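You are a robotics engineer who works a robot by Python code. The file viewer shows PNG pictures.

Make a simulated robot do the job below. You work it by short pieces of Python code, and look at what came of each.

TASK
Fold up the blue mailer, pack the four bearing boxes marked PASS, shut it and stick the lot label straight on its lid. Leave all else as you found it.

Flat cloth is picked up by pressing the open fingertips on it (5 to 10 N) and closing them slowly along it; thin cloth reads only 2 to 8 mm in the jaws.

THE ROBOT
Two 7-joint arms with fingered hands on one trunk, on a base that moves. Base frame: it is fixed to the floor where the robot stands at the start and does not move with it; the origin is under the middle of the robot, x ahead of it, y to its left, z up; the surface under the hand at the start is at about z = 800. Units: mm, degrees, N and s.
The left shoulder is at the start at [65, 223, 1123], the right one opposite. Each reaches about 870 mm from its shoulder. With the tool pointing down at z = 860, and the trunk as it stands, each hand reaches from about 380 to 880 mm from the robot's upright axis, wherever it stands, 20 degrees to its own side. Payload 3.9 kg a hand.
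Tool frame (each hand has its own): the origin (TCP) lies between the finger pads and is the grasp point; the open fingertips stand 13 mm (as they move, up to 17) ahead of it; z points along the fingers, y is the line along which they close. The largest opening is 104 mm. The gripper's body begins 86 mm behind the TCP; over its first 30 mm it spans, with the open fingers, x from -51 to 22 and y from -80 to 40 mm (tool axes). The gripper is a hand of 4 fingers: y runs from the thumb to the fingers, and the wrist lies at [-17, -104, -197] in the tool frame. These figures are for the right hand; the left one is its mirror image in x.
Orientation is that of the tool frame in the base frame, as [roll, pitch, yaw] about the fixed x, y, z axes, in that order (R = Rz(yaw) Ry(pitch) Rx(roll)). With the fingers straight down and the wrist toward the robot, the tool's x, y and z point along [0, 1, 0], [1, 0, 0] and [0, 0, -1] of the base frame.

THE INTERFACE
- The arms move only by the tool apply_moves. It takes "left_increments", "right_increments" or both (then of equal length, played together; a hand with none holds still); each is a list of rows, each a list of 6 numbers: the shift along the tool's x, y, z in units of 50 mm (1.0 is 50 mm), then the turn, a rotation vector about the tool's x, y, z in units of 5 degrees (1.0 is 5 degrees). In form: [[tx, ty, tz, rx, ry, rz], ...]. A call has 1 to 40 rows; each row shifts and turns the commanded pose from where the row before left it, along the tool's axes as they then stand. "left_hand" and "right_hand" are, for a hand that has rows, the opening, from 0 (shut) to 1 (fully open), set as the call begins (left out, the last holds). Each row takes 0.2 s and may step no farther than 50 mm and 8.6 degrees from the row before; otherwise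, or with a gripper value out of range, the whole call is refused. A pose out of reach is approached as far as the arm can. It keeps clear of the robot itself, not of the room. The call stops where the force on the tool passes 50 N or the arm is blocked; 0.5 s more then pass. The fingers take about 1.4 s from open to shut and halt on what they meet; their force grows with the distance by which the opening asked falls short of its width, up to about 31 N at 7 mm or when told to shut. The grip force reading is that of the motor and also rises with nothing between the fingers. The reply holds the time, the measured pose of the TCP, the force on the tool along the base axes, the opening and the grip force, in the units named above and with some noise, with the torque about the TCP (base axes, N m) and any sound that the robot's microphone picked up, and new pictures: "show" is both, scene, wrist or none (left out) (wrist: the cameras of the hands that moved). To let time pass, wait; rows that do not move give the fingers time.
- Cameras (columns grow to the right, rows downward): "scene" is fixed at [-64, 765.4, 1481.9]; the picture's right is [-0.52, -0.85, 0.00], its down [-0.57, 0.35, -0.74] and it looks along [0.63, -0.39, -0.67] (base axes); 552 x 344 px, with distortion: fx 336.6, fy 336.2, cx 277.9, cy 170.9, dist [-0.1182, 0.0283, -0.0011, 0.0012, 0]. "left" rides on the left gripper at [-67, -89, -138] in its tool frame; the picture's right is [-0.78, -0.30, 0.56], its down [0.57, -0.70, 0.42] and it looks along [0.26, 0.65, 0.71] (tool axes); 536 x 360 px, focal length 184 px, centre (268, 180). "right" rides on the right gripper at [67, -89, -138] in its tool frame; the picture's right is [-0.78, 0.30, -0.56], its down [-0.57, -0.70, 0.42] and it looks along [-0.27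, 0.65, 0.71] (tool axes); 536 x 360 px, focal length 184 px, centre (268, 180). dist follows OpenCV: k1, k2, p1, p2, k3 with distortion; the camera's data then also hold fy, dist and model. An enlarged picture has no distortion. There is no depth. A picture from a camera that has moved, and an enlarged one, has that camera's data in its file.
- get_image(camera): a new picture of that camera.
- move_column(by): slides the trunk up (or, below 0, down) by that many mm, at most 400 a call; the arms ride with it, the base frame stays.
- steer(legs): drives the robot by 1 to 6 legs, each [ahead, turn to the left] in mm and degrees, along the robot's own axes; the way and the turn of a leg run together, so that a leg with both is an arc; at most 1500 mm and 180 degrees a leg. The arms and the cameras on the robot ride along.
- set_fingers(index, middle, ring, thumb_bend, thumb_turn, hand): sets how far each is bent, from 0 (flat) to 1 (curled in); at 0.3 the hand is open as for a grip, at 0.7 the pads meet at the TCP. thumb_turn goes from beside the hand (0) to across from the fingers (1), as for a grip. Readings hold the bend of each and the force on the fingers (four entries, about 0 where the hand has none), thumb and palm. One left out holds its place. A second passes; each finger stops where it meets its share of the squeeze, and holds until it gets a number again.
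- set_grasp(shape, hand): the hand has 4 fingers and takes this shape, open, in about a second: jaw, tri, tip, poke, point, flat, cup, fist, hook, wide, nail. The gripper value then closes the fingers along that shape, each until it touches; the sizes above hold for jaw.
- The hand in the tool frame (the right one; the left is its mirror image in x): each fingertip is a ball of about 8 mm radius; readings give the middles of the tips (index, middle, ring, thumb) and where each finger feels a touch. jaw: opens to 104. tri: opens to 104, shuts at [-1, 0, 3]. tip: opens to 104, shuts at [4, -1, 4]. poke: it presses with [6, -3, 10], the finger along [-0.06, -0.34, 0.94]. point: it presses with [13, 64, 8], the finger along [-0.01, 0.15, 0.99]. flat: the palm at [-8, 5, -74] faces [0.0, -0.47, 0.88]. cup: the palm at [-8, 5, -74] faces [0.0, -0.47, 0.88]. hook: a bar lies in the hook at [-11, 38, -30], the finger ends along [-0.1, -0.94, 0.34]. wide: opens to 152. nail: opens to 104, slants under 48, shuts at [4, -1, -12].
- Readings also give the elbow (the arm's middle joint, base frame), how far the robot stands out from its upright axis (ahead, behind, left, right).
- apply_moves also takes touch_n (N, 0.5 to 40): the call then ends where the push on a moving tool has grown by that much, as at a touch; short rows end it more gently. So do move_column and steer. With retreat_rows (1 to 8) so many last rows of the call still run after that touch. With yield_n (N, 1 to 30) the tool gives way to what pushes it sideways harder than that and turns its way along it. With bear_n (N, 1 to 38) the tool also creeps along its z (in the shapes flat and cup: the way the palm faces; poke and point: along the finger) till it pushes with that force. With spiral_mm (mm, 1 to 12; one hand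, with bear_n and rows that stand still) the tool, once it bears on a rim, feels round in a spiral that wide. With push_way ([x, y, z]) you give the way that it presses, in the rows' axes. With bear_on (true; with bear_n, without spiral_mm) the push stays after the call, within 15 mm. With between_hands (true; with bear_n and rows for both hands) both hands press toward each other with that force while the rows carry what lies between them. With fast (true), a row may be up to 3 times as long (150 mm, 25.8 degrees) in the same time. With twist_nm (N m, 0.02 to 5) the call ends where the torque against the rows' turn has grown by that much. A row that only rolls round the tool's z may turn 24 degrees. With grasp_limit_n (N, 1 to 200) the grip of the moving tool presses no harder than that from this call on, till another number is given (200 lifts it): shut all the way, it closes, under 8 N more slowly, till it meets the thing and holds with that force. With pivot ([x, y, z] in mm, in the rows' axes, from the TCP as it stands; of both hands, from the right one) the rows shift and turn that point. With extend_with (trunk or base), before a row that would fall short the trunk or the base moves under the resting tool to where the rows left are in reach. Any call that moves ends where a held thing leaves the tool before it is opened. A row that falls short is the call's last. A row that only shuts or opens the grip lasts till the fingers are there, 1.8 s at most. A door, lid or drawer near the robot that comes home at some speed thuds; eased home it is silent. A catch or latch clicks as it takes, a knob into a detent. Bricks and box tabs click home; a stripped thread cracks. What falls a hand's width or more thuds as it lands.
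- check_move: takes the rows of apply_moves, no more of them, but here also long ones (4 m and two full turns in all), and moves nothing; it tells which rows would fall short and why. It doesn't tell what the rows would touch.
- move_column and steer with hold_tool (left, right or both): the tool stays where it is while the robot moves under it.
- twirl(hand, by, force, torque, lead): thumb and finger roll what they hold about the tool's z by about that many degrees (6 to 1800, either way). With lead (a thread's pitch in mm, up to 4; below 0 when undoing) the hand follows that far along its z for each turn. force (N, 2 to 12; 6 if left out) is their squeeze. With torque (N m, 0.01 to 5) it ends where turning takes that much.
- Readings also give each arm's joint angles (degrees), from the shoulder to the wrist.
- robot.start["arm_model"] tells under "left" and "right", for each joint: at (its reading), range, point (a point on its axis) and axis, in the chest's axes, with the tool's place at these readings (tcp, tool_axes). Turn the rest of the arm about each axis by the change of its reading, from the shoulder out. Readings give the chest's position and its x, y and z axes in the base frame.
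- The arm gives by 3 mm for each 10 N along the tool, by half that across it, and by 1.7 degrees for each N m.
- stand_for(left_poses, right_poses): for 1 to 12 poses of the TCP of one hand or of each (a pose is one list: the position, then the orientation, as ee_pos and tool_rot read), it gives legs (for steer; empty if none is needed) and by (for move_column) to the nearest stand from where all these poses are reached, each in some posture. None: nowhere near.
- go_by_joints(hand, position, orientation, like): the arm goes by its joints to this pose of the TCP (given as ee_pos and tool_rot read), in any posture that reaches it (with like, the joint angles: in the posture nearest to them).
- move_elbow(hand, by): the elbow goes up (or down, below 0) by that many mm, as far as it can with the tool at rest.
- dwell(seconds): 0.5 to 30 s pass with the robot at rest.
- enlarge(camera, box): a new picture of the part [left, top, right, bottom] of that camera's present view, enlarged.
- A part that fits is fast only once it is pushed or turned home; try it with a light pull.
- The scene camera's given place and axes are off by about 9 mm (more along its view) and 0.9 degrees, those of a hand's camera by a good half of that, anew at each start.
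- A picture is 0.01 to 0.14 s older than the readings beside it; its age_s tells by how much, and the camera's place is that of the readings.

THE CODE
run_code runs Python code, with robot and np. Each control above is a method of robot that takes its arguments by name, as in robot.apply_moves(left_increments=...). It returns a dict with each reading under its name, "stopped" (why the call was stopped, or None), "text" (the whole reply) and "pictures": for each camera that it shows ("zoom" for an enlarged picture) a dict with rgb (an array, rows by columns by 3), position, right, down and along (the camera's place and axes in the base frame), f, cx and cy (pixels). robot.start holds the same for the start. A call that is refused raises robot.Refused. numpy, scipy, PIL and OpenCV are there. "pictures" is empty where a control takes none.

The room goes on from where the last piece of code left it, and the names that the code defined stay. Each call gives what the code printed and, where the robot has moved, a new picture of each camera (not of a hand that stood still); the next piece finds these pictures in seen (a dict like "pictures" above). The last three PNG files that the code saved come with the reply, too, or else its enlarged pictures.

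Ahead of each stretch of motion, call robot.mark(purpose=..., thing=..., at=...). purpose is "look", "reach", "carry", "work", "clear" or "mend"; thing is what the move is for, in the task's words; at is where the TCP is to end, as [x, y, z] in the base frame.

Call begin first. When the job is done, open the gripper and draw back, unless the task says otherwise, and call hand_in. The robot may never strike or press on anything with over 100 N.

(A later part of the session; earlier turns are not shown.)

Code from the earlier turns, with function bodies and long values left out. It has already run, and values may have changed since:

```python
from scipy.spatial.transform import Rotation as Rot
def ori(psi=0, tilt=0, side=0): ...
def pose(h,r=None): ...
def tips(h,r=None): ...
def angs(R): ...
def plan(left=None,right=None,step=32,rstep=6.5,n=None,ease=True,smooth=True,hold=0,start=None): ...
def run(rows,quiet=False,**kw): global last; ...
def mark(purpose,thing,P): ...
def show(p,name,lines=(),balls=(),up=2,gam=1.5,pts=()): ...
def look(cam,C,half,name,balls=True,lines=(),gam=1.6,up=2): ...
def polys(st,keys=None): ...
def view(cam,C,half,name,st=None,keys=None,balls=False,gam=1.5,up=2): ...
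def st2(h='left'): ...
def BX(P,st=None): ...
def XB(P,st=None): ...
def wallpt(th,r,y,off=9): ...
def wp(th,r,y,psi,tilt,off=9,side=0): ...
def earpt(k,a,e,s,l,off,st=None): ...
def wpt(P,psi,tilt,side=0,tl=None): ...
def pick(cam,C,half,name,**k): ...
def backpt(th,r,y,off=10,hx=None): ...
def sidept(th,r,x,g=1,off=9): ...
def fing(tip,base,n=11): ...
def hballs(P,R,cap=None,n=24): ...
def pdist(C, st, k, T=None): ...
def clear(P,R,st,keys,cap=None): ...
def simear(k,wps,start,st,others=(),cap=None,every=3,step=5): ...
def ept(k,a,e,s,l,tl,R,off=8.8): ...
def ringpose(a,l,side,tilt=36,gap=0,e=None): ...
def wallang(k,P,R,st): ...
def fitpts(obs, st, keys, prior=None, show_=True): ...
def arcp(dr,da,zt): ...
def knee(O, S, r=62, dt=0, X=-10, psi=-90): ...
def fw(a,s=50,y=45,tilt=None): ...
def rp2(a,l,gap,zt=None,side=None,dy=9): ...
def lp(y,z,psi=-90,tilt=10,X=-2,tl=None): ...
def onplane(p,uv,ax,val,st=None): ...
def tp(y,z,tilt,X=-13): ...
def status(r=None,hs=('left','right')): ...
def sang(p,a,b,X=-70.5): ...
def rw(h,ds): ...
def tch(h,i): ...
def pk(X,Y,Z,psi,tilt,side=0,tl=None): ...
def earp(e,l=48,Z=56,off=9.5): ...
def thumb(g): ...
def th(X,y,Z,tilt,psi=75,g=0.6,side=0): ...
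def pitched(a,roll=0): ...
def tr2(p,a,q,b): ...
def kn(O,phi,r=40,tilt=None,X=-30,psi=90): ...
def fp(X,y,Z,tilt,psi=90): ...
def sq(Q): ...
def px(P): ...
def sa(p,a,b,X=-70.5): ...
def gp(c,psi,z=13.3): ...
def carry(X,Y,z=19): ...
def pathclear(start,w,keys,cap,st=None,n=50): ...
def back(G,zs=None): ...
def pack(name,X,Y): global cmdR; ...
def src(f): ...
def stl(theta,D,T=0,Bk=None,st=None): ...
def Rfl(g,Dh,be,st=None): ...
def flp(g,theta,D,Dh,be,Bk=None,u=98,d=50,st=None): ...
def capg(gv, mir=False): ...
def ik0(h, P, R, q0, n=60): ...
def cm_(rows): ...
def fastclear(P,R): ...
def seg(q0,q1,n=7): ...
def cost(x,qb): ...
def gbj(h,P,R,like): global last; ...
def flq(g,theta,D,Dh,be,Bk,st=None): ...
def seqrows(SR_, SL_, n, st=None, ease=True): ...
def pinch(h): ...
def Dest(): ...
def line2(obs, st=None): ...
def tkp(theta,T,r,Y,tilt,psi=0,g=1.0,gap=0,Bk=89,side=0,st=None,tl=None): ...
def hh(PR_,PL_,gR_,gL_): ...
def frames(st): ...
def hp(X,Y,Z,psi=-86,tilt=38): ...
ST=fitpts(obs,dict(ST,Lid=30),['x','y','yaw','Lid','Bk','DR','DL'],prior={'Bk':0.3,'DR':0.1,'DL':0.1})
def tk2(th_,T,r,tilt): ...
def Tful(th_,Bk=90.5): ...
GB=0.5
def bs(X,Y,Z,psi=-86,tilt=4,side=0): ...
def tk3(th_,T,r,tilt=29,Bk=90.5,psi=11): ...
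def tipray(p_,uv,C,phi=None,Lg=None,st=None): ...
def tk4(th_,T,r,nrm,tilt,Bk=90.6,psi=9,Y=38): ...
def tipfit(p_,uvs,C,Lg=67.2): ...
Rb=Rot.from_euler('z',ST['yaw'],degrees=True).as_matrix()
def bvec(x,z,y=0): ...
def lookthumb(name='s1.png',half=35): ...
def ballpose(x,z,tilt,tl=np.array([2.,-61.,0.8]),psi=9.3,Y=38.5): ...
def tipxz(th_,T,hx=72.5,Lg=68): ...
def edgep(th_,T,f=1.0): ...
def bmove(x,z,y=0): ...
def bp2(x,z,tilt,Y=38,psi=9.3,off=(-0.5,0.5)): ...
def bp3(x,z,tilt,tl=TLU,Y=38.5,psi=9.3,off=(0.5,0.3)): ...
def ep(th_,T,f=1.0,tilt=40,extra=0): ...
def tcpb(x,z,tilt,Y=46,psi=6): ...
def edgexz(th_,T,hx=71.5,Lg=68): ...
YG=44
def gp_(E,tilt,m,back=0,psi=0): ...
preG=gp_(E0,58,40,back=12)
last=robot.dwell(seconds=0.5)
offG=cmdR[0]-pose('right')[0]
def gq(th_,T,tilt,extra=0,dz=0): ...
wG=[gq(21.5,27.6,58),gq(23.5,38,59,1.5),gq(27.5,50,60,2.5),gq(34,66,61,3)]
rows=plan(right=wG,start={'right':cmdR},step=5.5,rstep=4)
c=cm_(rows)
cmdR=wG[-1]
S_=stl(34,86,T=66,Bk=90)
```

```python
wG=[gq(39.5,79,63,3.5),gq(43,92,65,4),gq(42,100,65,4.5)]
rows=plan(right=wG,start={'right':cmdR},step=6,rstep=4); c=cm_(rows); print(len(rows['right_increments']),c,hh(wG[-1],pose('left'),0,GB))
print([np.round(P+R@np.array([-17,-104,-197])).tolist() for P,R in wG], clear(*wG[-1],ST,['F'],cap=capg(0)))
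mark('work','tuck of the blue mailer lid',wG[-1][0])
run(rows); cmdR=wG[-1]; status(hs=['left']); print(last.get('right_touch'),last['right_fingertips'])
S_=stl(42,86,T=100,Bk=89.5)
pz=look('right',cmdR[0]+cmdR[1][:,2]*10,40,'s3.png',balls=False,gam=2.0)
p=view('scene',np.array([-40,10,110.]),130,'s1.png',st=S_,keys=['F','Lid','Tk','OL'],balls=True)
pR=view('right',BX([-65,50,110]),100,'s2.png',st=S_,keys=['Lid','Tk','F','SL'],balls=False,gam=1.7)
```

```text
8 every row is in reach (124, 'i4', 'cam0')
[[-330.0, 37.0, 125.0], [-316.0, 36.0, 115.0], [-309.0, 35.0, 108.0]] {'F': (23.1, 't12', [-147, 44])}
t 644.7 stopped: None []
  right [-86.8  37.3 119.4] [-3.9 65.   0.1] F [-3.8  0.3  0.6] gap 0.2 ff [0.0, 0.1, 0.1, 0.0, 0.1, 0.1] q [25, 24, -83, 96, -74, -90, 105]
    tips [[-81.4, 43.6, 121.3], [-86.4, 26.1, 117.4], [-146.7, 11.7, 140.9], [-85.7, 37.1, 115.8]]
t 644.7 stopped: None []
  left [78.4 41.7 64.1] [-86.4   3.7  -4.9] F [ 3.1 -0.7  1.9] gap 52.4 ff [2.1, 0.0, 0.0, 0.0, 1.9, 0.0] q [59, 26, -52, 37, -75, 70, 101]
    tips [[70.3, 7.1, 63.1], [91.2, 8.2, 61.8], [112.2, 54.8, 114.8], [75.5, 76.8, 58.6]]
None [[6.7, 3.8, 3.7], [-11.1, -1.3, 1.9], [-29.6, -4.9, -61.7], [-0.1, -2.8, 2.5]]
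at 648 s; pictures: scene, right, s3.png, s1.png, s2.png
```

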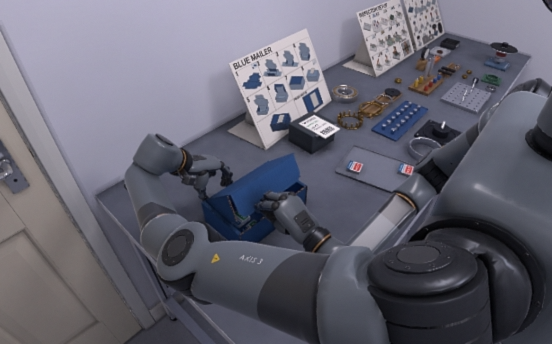

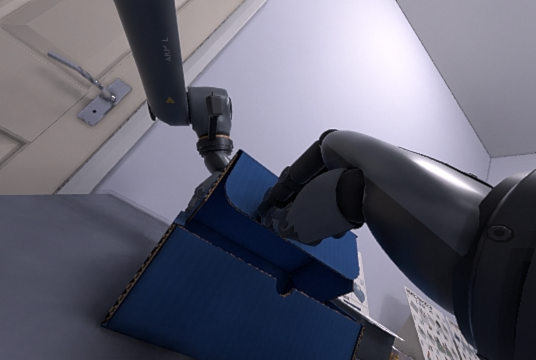

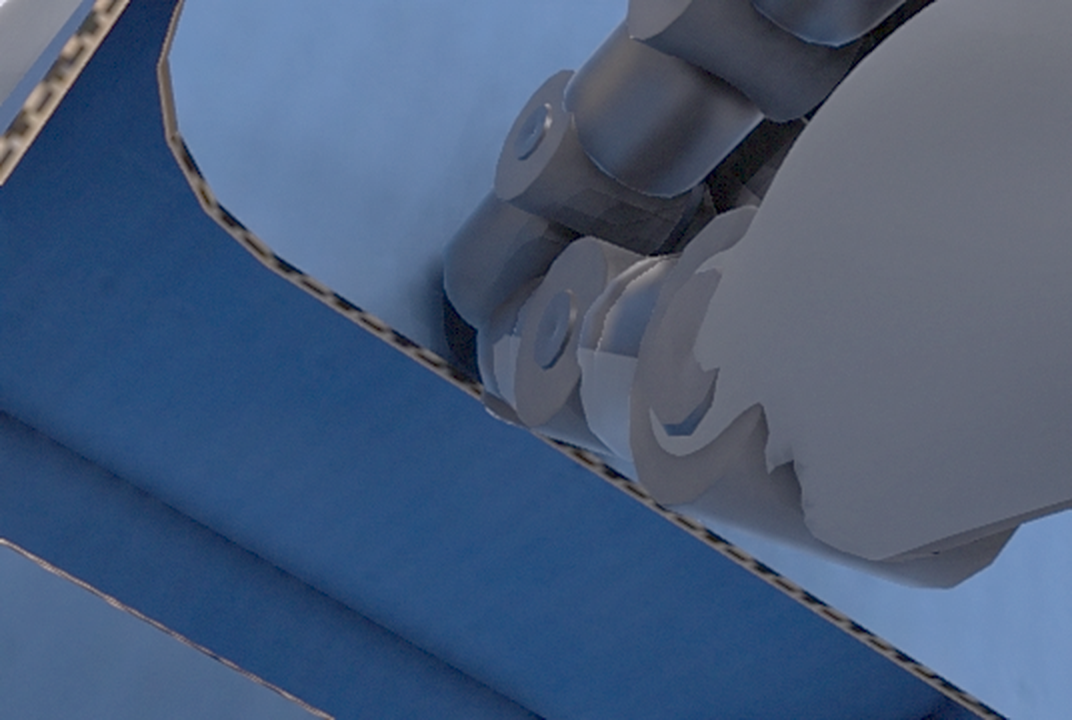

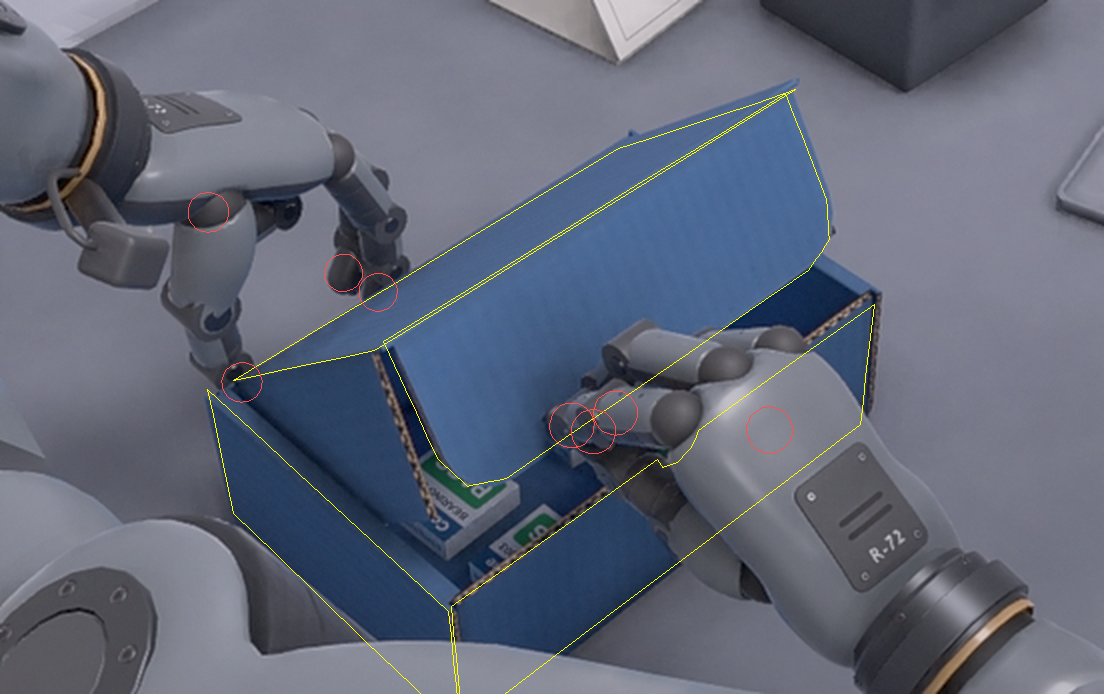

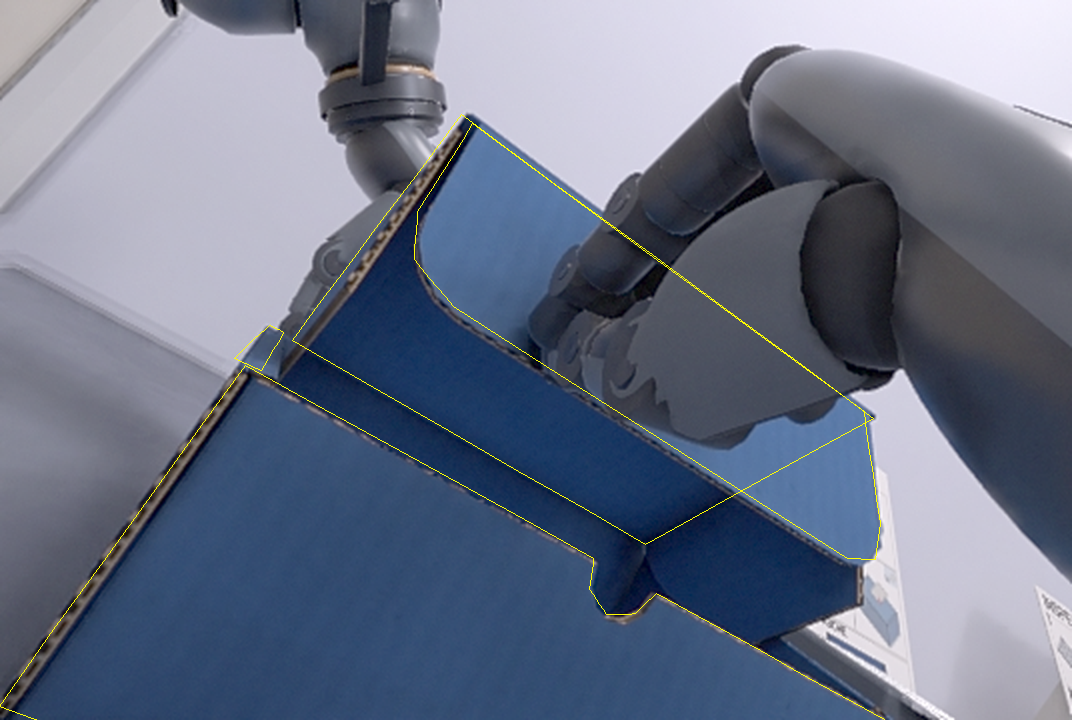

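```python
def fq(x,z,tilt,yF=20.0):
    R=ori(ST['yaw'],tilt); return (BX([x,YG,z])-R@np.array([0,yF,3.8])+offG*0.7+bvec(1.0,0),R)
print(np.round(XB(pose('right')[0]+pose('right')[1]@np.array([0,3.8,3.7])),1),np.round(XB(cmdR[0]+cmdR[1]@np.array([0,3.8,3.7])),1))
wH=[fq(-71,118,63,yF=7),fq(-70,112,58,yF=17),fq(-69,104,52)]
print(clear(*wH[-1],ST,['F'],cap=capg(0.3)),clear(*fq(-70,85,48),ST,['F'],cap=capg(0.3)),[np.round(P+R@np.array([-17,-104,-197])).tolist() for P,R in wH+[fq(-70,85,48)]])
rows=plan(right=wH,start={'right':cmdR},n=6,ease=False); c=cm_(rows); print(len(rows['right_increments']),c)
mark('work','tuck of the blue mailer lid',wH[-1][0])
run(rows,right_hand=0.3); cmdR=wH[-1]; status(hs=['left']); print(last.get('right_touch'),last['right_fingertips'],np.round([XB(t) for t in tips('right')],1))
S_=stl(33.5,86,T=105,Bk=89.5)
pz=look('right',BX([-70,44,90]),45,'s3.png',balls=True,gam=2.0)
p=view('scene',np.array([-50,10,100.]),120,'s1.png',st=S_,keys=['F','Lid','Tk','OL'],balls=True)
pR=view('right',BX([-65,50,100]),100,'s2.png',st=S_,keys=['Lid','Tk','F','SL'],balls=False,gam=1.7)
```

```text
[-71.5  44.3 121.2] [-70.3  42.9 120.5]
{'F': (13.4, 't0', [-144, 43])} {'F': (7.0, 'i0', [-147, 51])} [[-311.0, 35.0, 111.0], [-315.0, 36.0, 116.0], [-315.0, 36.0, 130.0], [-313.0, 35.0, 128.0]]
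6 every row is in reach
t 651.6 stopped: None []
  right [-94.5  37.1  92.4] [-4.1 52.3 -0. ] F [-1.7 -0.1  1.2] gap 32.2 ff [2.4, 0.0, 0.0, 0.0, 0.0, 0.0] q [22, 24, -82, 100, -65, -88, 100]
    tips [[-74.9, 44.5, 110.7], [-78.0, 24.9, 107.7], [-143.5, 10.9, 119.6], [-107.8, 38.3, 71.3]]
t 651.6 stopped: None []
  left [78.3 41.6 64.3] [-86.5   3.7  -5. ] F [2.8 0.1 0. ] gap 52.2 ff [1.8, 0.0, 0.1, 0.0, 1.4, 0.1] q [59, 26, -52, 37, -75, 70, 101]
    tips [[70.2, 7.0, 63.3], [91.1, 8.1, 62.0], [112.3, 54.7, 114.9], [75.5, 76.7, 58.8]]
[[11.2, 27.4, 11.8], None, None, None] [[8.8, 26.2, 3.9], [-11.0, 22.8, 4.4], [-29.7, -7.1, -53.8], [0.2, -24.8, 2.4]] [[ -65.1   52.4  110.7]
 [ -66.7   32.6  107.7]
 [-131.    13.8  119.6]
 [ -97.4   43.7   71.3]]
at 652 s; pictures: scene, right, s3.png, s1.png, s2.png
```

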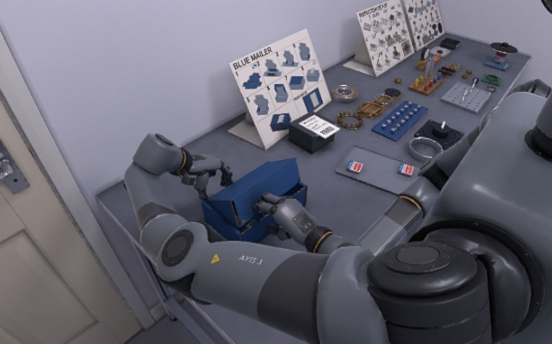

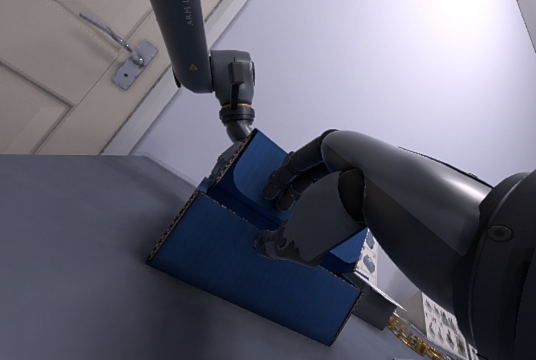

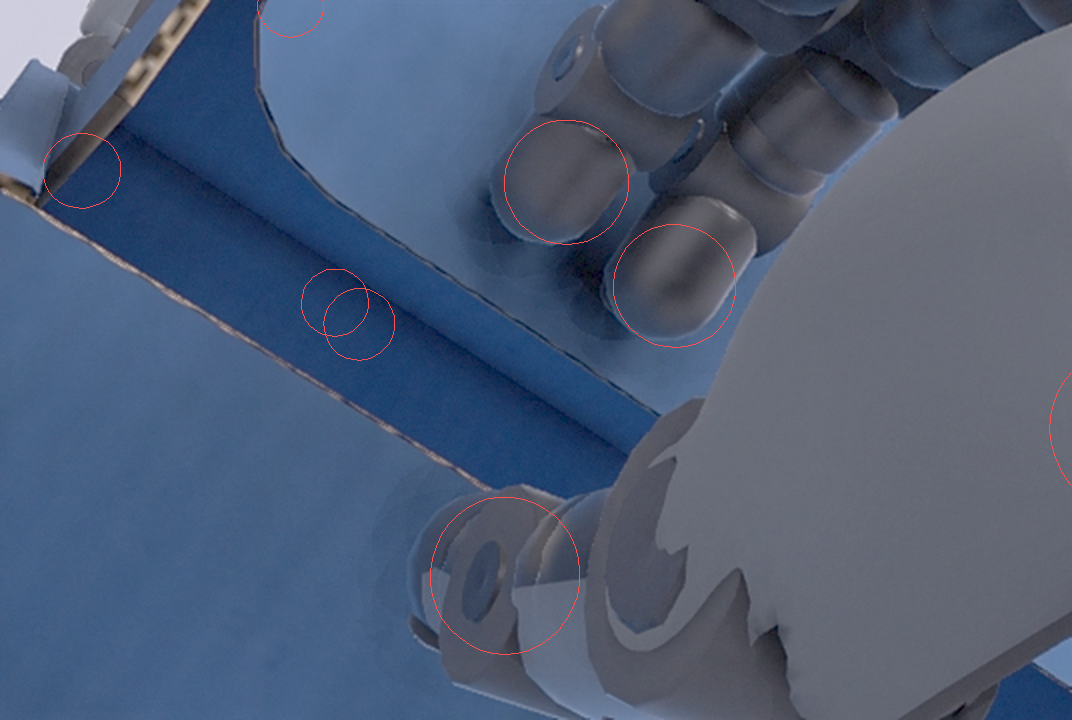

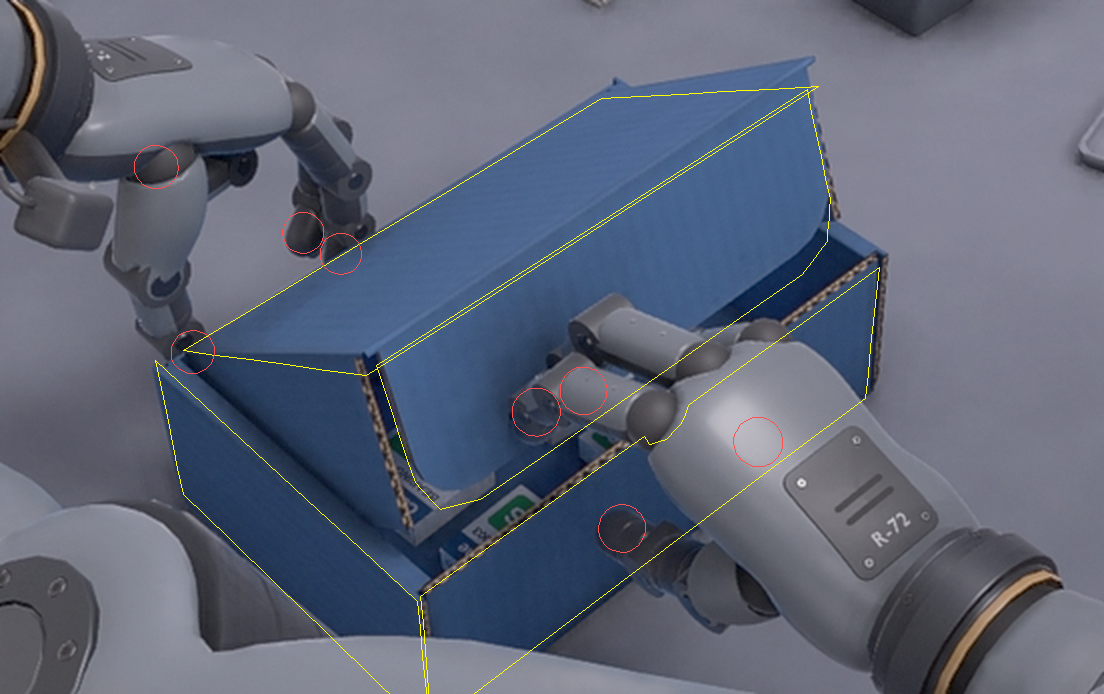

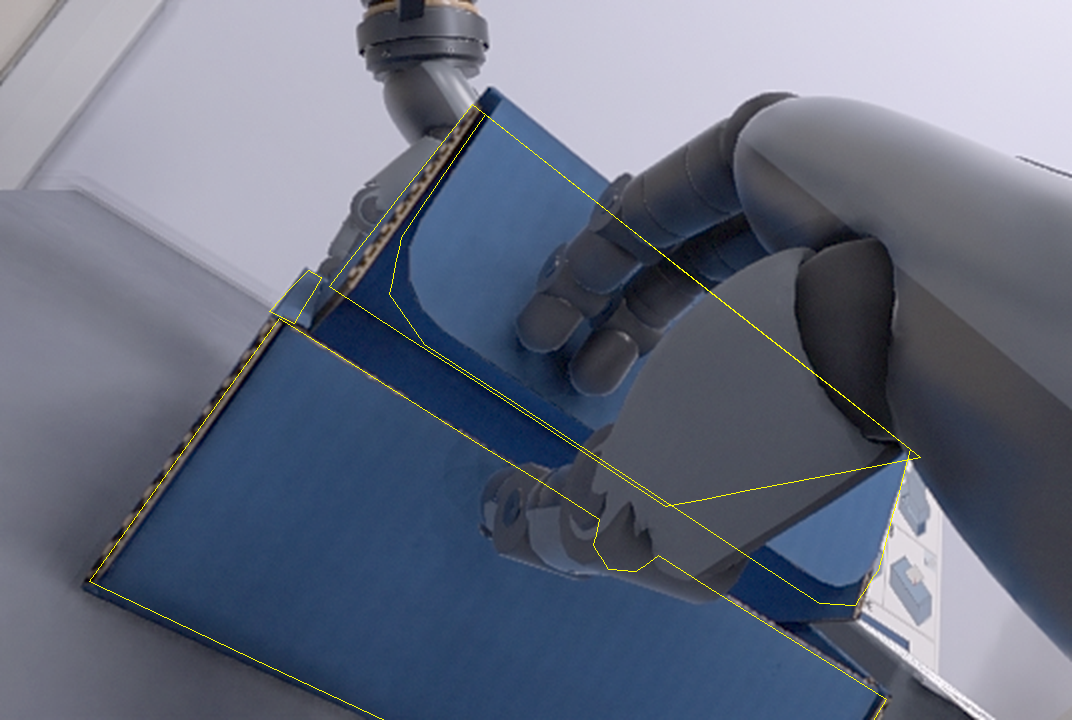

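```python
import inspect
status()
```

```text
t 651.6 stopped: None []
  left [78.3 41.6 64.3] [-86.5   3.7  -5. ] F [2.8 0.1 0. ] gap 52.2 ff [1.8, 0.0, 0.1, 0.0, 1.4, 0.1] q [59, 26, -52, 37, -75, 70, 101]
    tips [[70.2, 7.0, 63.3], [91.1, 8.1, 62.0], [112.3, 54.7, 114.9], [75.5, 76.7, 58.8]]
  right [-94.5  37.1  92.4] [-4.1 52.3 -0. ] F [-1.7 -0.1  1.2] gap 32.2 ff [2.4, 0.0, 0.0, 0.0, 0.0, 0.0] q [22, 24, -82, 100, -65, -88, 100]
    tips [[-74.9, 44.5, 110.7], [-78.0, 24.9, 107.7], [-143.5, 10.9, 119.6], [-107.8, 38.3, 71.3]]
at 652 s; pictures: none, as the robot has not moved
```

```python
st=stl(37,86,T=107,Bk=89.5)
p1=view('scene',BX([-50,0,90]),130,'a.png',st=st,keys=[],balls=True)
p2=view('right',BX([-60,20,90]),110,'b.png',st=st,keys=[],balls=True)
p3=view('left',BX([0,20,90]),130,'c.png',st=st,keys=[],balls=True)
print(edgexz(37,107),edgexz(25,107),edgexz(20,107),edgexz(10,107),edgexz(0,107))
```

```text
[-64.36497666  93.95682005] [-65.75316884  65.25094623] [-64.55550456  53.31803185] [-59.07077782  29.99125474] [-49.61872408   7.97127659]
at 652 s; pictures: a.png, b.png, c.png
```

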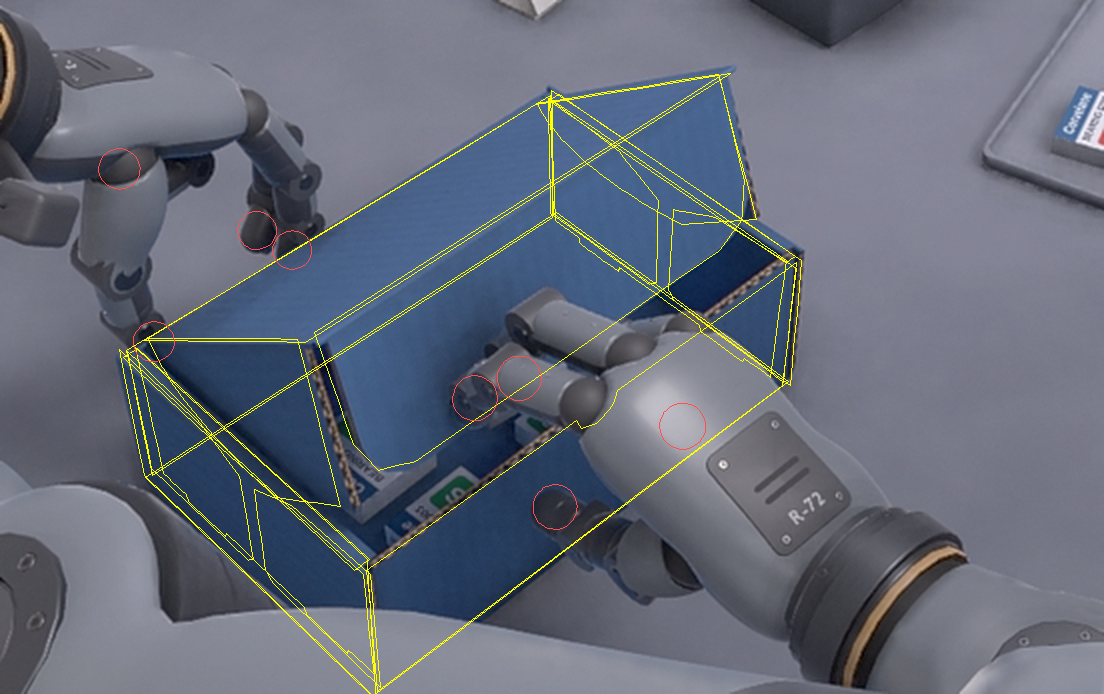

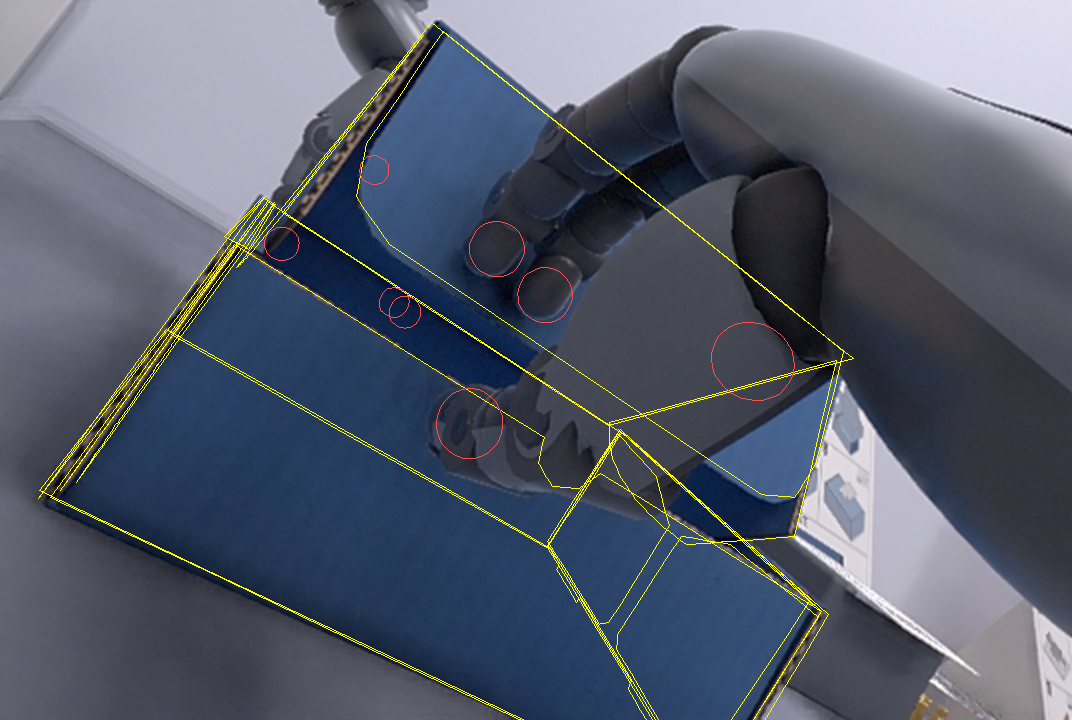

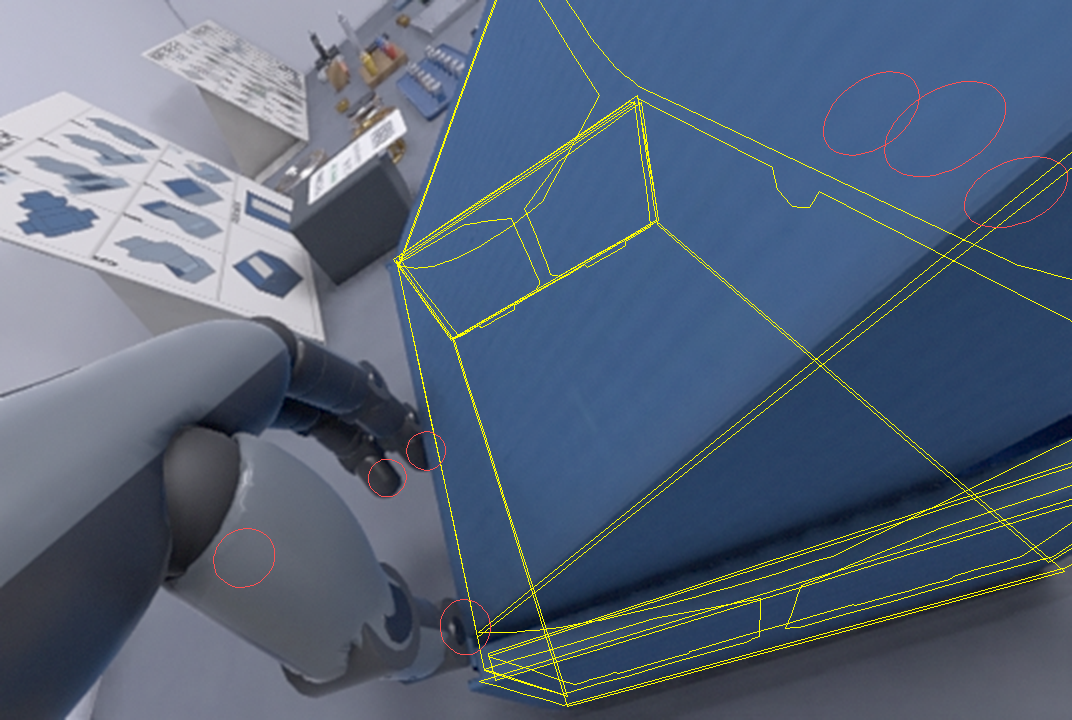

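```python
g=fq(-71.5,80.5,49)
mark('work','blue mailer lid tuck',g[0])
rows=plan(right=[g],start={'right':cmdR},n=7,hold=1)
run(rows,touch_n=6)
if last['stopped'] is None: cmdR=g
print([np.round(XB(t),1).tolist() for t in tips('right')])
st=stl(26,86,T=107,Bk=89.5)
p1=look('scene',BX([-50,0,80]),130,'a.png',balls=False)
p2=look('right',BX([-60,20,80]),110,'b.png',balls=False)
```

```text
t 653.4 stopped: None []
  right [-96.6  37.9  69.9] [-4.1 49.3  0. ] F [-2.6  0.4  2.1] gap 31.5 ff [1.0, 1.8, 0.0, 0.0, 0.0, 0.1] q [21, 23, -82, 99, -63, -87, 101]
    tips [[-77.3, 45.5, 85.3], [-79.2, 25.6, 84.3], [-144.0, 11.5, 99.6], [-110.9, 39.1, 49.5]]
[[-67.6, 53.2, 85.3], [-68.1, 33.2, 84.3], [-131.7, 14.4, 99.6], [-100.6, 44.4, 49.5]]
at 653 s; pictures: scene, right, a.png, b.png
```

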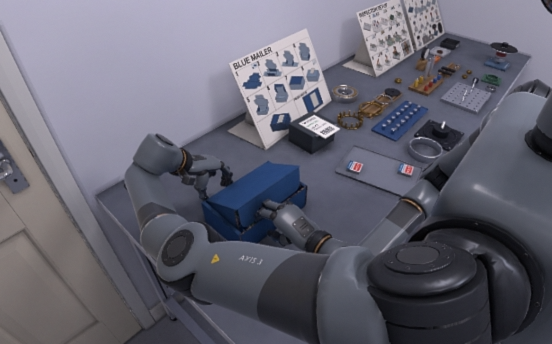

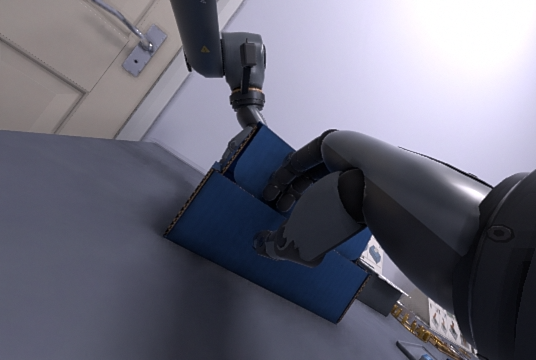

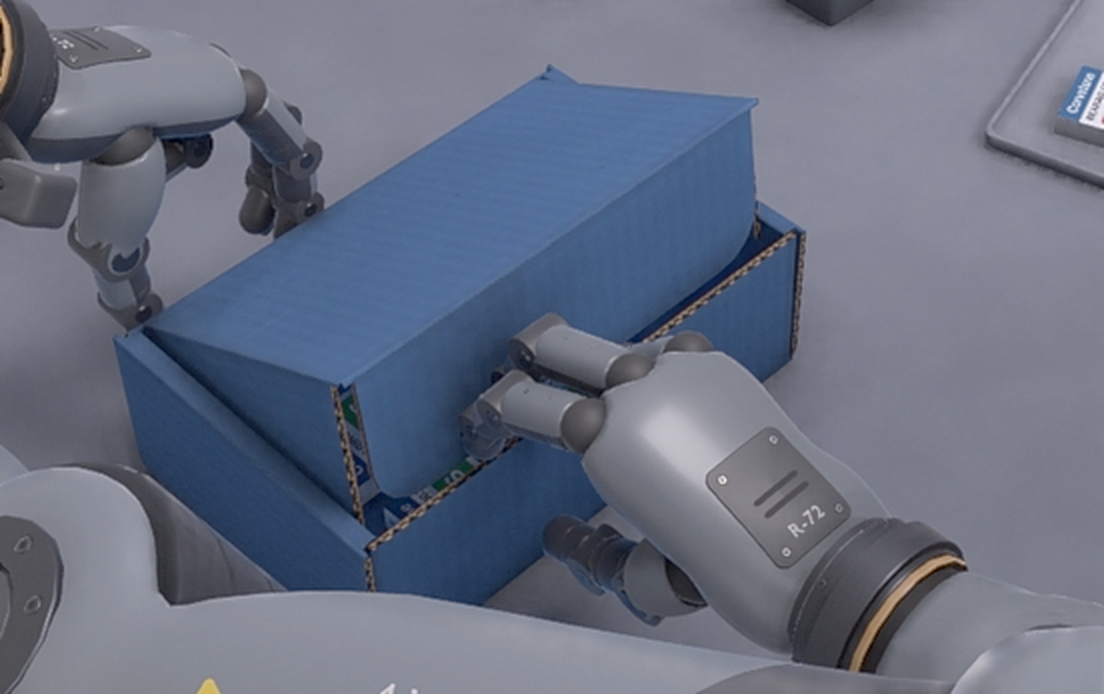

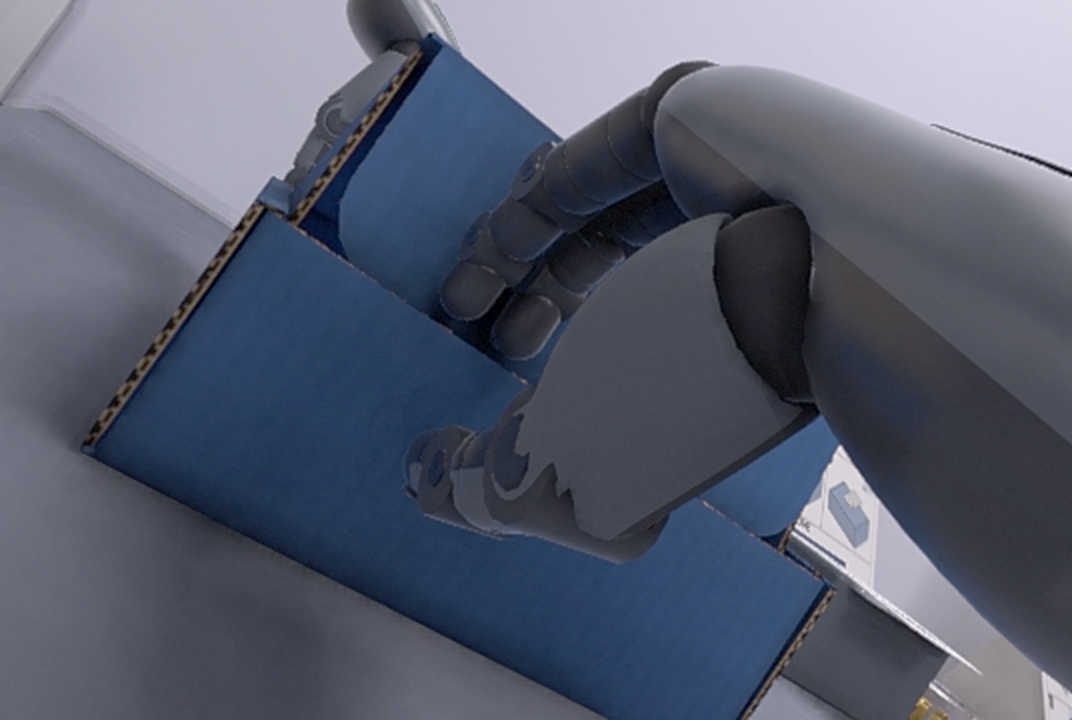

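```python
print(np.round(XB(tr2(p1,(345,385),p2,(432,36))),1))
for p,uv,Y in[(p1,(345,385),103.5),(p1,(757,100),-103.5),(p2,(432,36),103.5)]:
    q=onplane(p,uv,1,Y); print(np.round(q,1), np.degrees(np.arctan2(q[2]-73,71.5-q[0])))
for uv in [(385,495),(372,480),(410,497),(700,280),(750,232)]:
    print(uv,[np.round(onplane(p1,uv,0,x),1) for x in(-58,-62,-66)])
st=stl(27,86,T=107,Bk=89.5)
show(p1,'a.png',lines=polys(st,None),gam=1.6,up=2)
show(p2,'b.png',lines=polys(st,None),gam=1.6,up=2)
```

```text
[-56.2 102.  138.6] [0.4 0.4]
[-56.2 102.  138.6]
[-59.  103.5 142.4] 27.985364654437003
[ -54.5 -103.5  143.5] 29.207176029743714
[-80.9 103.5 132.1] 21.201380854568665
(385, 495) [array([-58. ,  90.6,  72.9]), array([-62. ,  93.5,  78.9]), array([-66. ,  96.3,  84.9])]
(372, 480) [array([-58. ,  95.6,  85.5]), array([-62. ,  98.4,  91.3]), array([-66. , 101.2,  97.2])]
(410, 497) [array([-58. ,  79.6,  62.4]), array([-62. ,  82.6,  68.5]), array([-66. ,  85.5,  74.6])]
(700, 280) [array([-58. , -72.2,  69.2]), array([-62. , -67.8,  75.2]), array([-66. , -63.3,  81.3])]
(750, 232) [array([ -58. , -100.9,   76.8]), array([-62. , -96.1,  82.8]), array([-66. , -91.4,  88.7])]
at 653 s; pictures: a.png, b.png
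```

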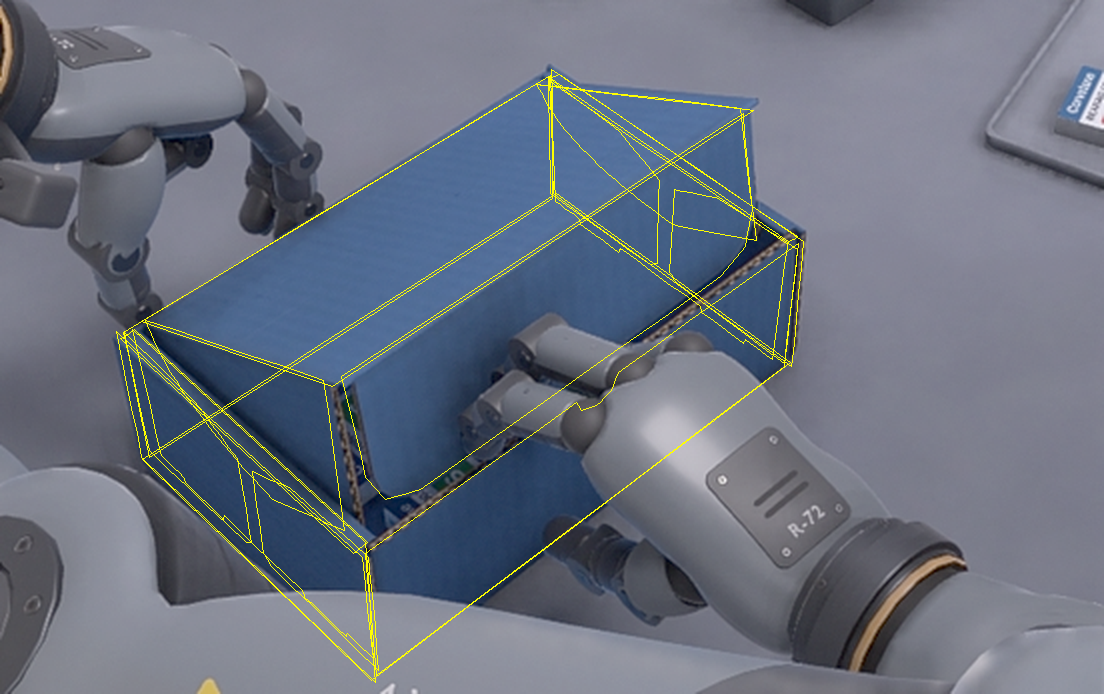

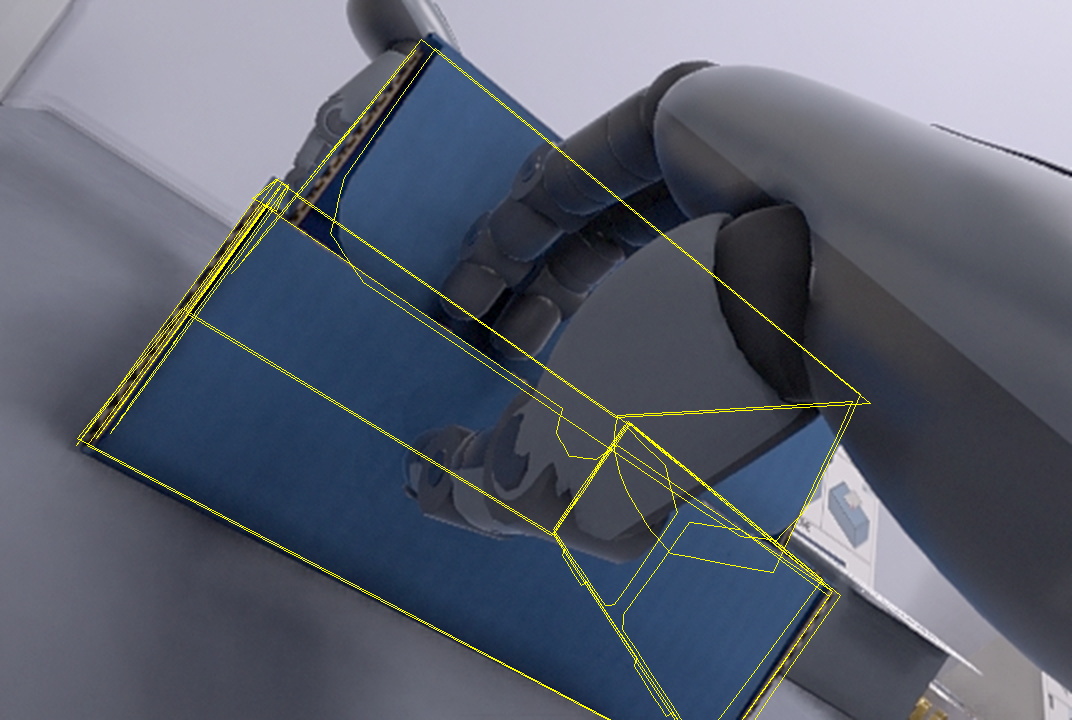

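```python
def rotabout(pose_,C,dtilt,dP):
    P,R=pose_; ax=Rb@np.array([0,1.,0]); Q=Rot.from_rotvec(-np.radians(dtilt)*ax).as_matrix()
    return (C+Q@(P-C)+dP,Q@R)
C=np.mean(tips('right')[:2],axis=0)
g1=rotabout(cmdR,C,-2,bvec(-2,-3.2)); g2=rotabout(cmdR,C,-7,bvec(-8,-3.4))
print(angs(g2[1]))
mark('work','blue mailer lid tuck',g2[0])
rows=plan(right=[g1,g2],start={'right':cmdR},n=5,hold=1)
run(rows,touch_n=6)
if last['stopped'] is None: cmdR=g2
print([np.round(XB(t),1).tolist() for t in tips('right')])
p1=look('scene',BX([-60,0,80]),100,'a.png',balls=False)
p2=look('right',BX([-66,60,80]),50,'b.png',balls=False)
print(np.round(XB(p2['position']),1))
```

```text
[-4.2 42.   0. ]
t 654.8 stopped: None []
  right [-106.4   39.    67.2] [-4.3 42.2 -0.1] F [-1.   0.3  1.2] gap 32.0 ff [0.0, 1.9, 0.0, 0.0, 0.1, 0.0] q [20, 23, -81, 103, -57, -87, 97]
    tips [[-85.4, 46.4, 80.2], [-87.5, 26.6, 79.2], [-150.0, 12.6, 102.3], [-123.1, 40.4, 48.7]]
[[-75.7, 53.6, 80.2], [-76.3, 33.6, 79.2], [-137.6, 15.0, 102.3], [-112.9, 44.8, 48.7]]
[-253.3  112.2  106.8]
at 655 s; pictures: scene, right, a.png, b.png
```

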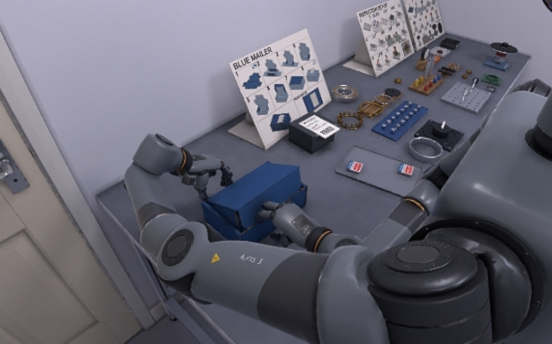

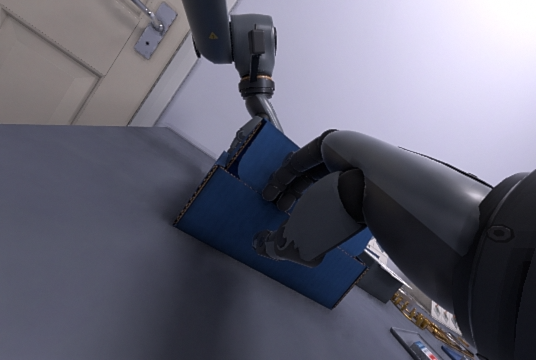

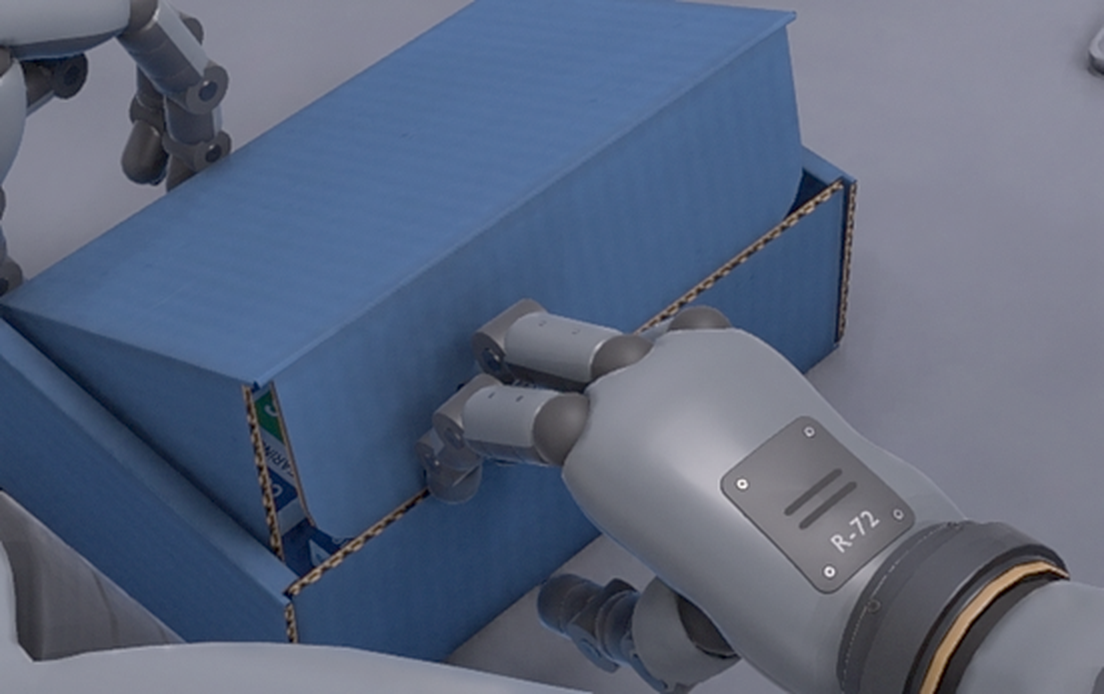

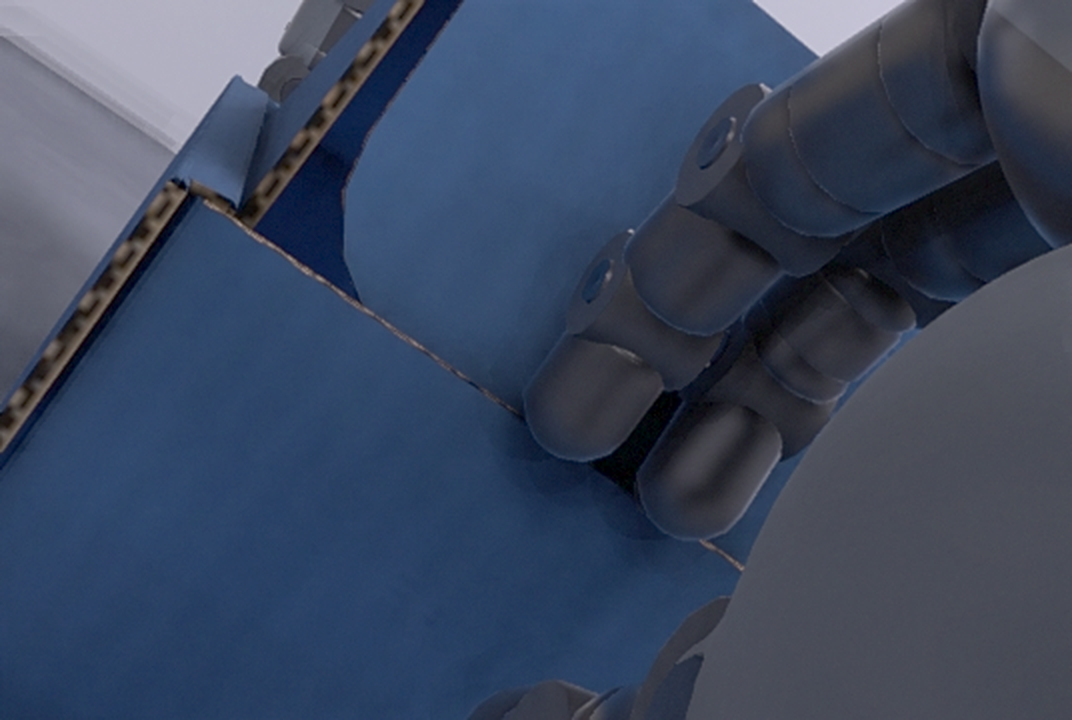

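```python
C=np.mean(tips('right')[:2],axis=0); c0=XB(C); cmd0=cmdR
def ft(x,z,dt,dy=0): return rotabout(cmd0,C,dt,bvec(x-c0[0],z-c0[2],dy))
way=[ft(-86,82,0),ft(-91,100,2,-5),ft(-84,140,6,-18),ft(-68,156,8,-26)]
mark('reach','blue mailer lid',way[-1][0])
rows=plan(right=way,start={'right':cmdR},step=22)
print(len(rows['right_increments']),cm_(rows))
run(rows)
cmdR=way[-1]
print([np.round(XB(t),1).tolist() for t in tips('right')])
p1=look('scene',BX([-40,0,90]),120,'a.png',balls=False)
p2=look('right',BX([-60,20,100]),110,'b.png',balls=False)
```

```text
6 every row is in reach
t 656.5 stopped: None []
  right [-98.4  12.2 140.3] [-4.1 50.1  0. ] F [ 0.5  0.6 -0.1] gap 31.7 ff [0.0, 0.0, 0.0, 0.1, 0.0, 0.1] q [22, 29, -78, 113, -61, -88, 92]
    tips [[-79.3, 19.8, 156.0], [-81.2, -0.1, 154.9], [-146.2, -14.2, 169.3], [-112.4, 13.4, 119.7]]
[[-67.7, 27.4, 156.0], [-68.2, 7.4, 154.9], [-132.0, -11.4, 169.3], [-100.2, 18.6, 119.7]]
at 656 s; pictures: scene, right, a.png, b.png
```

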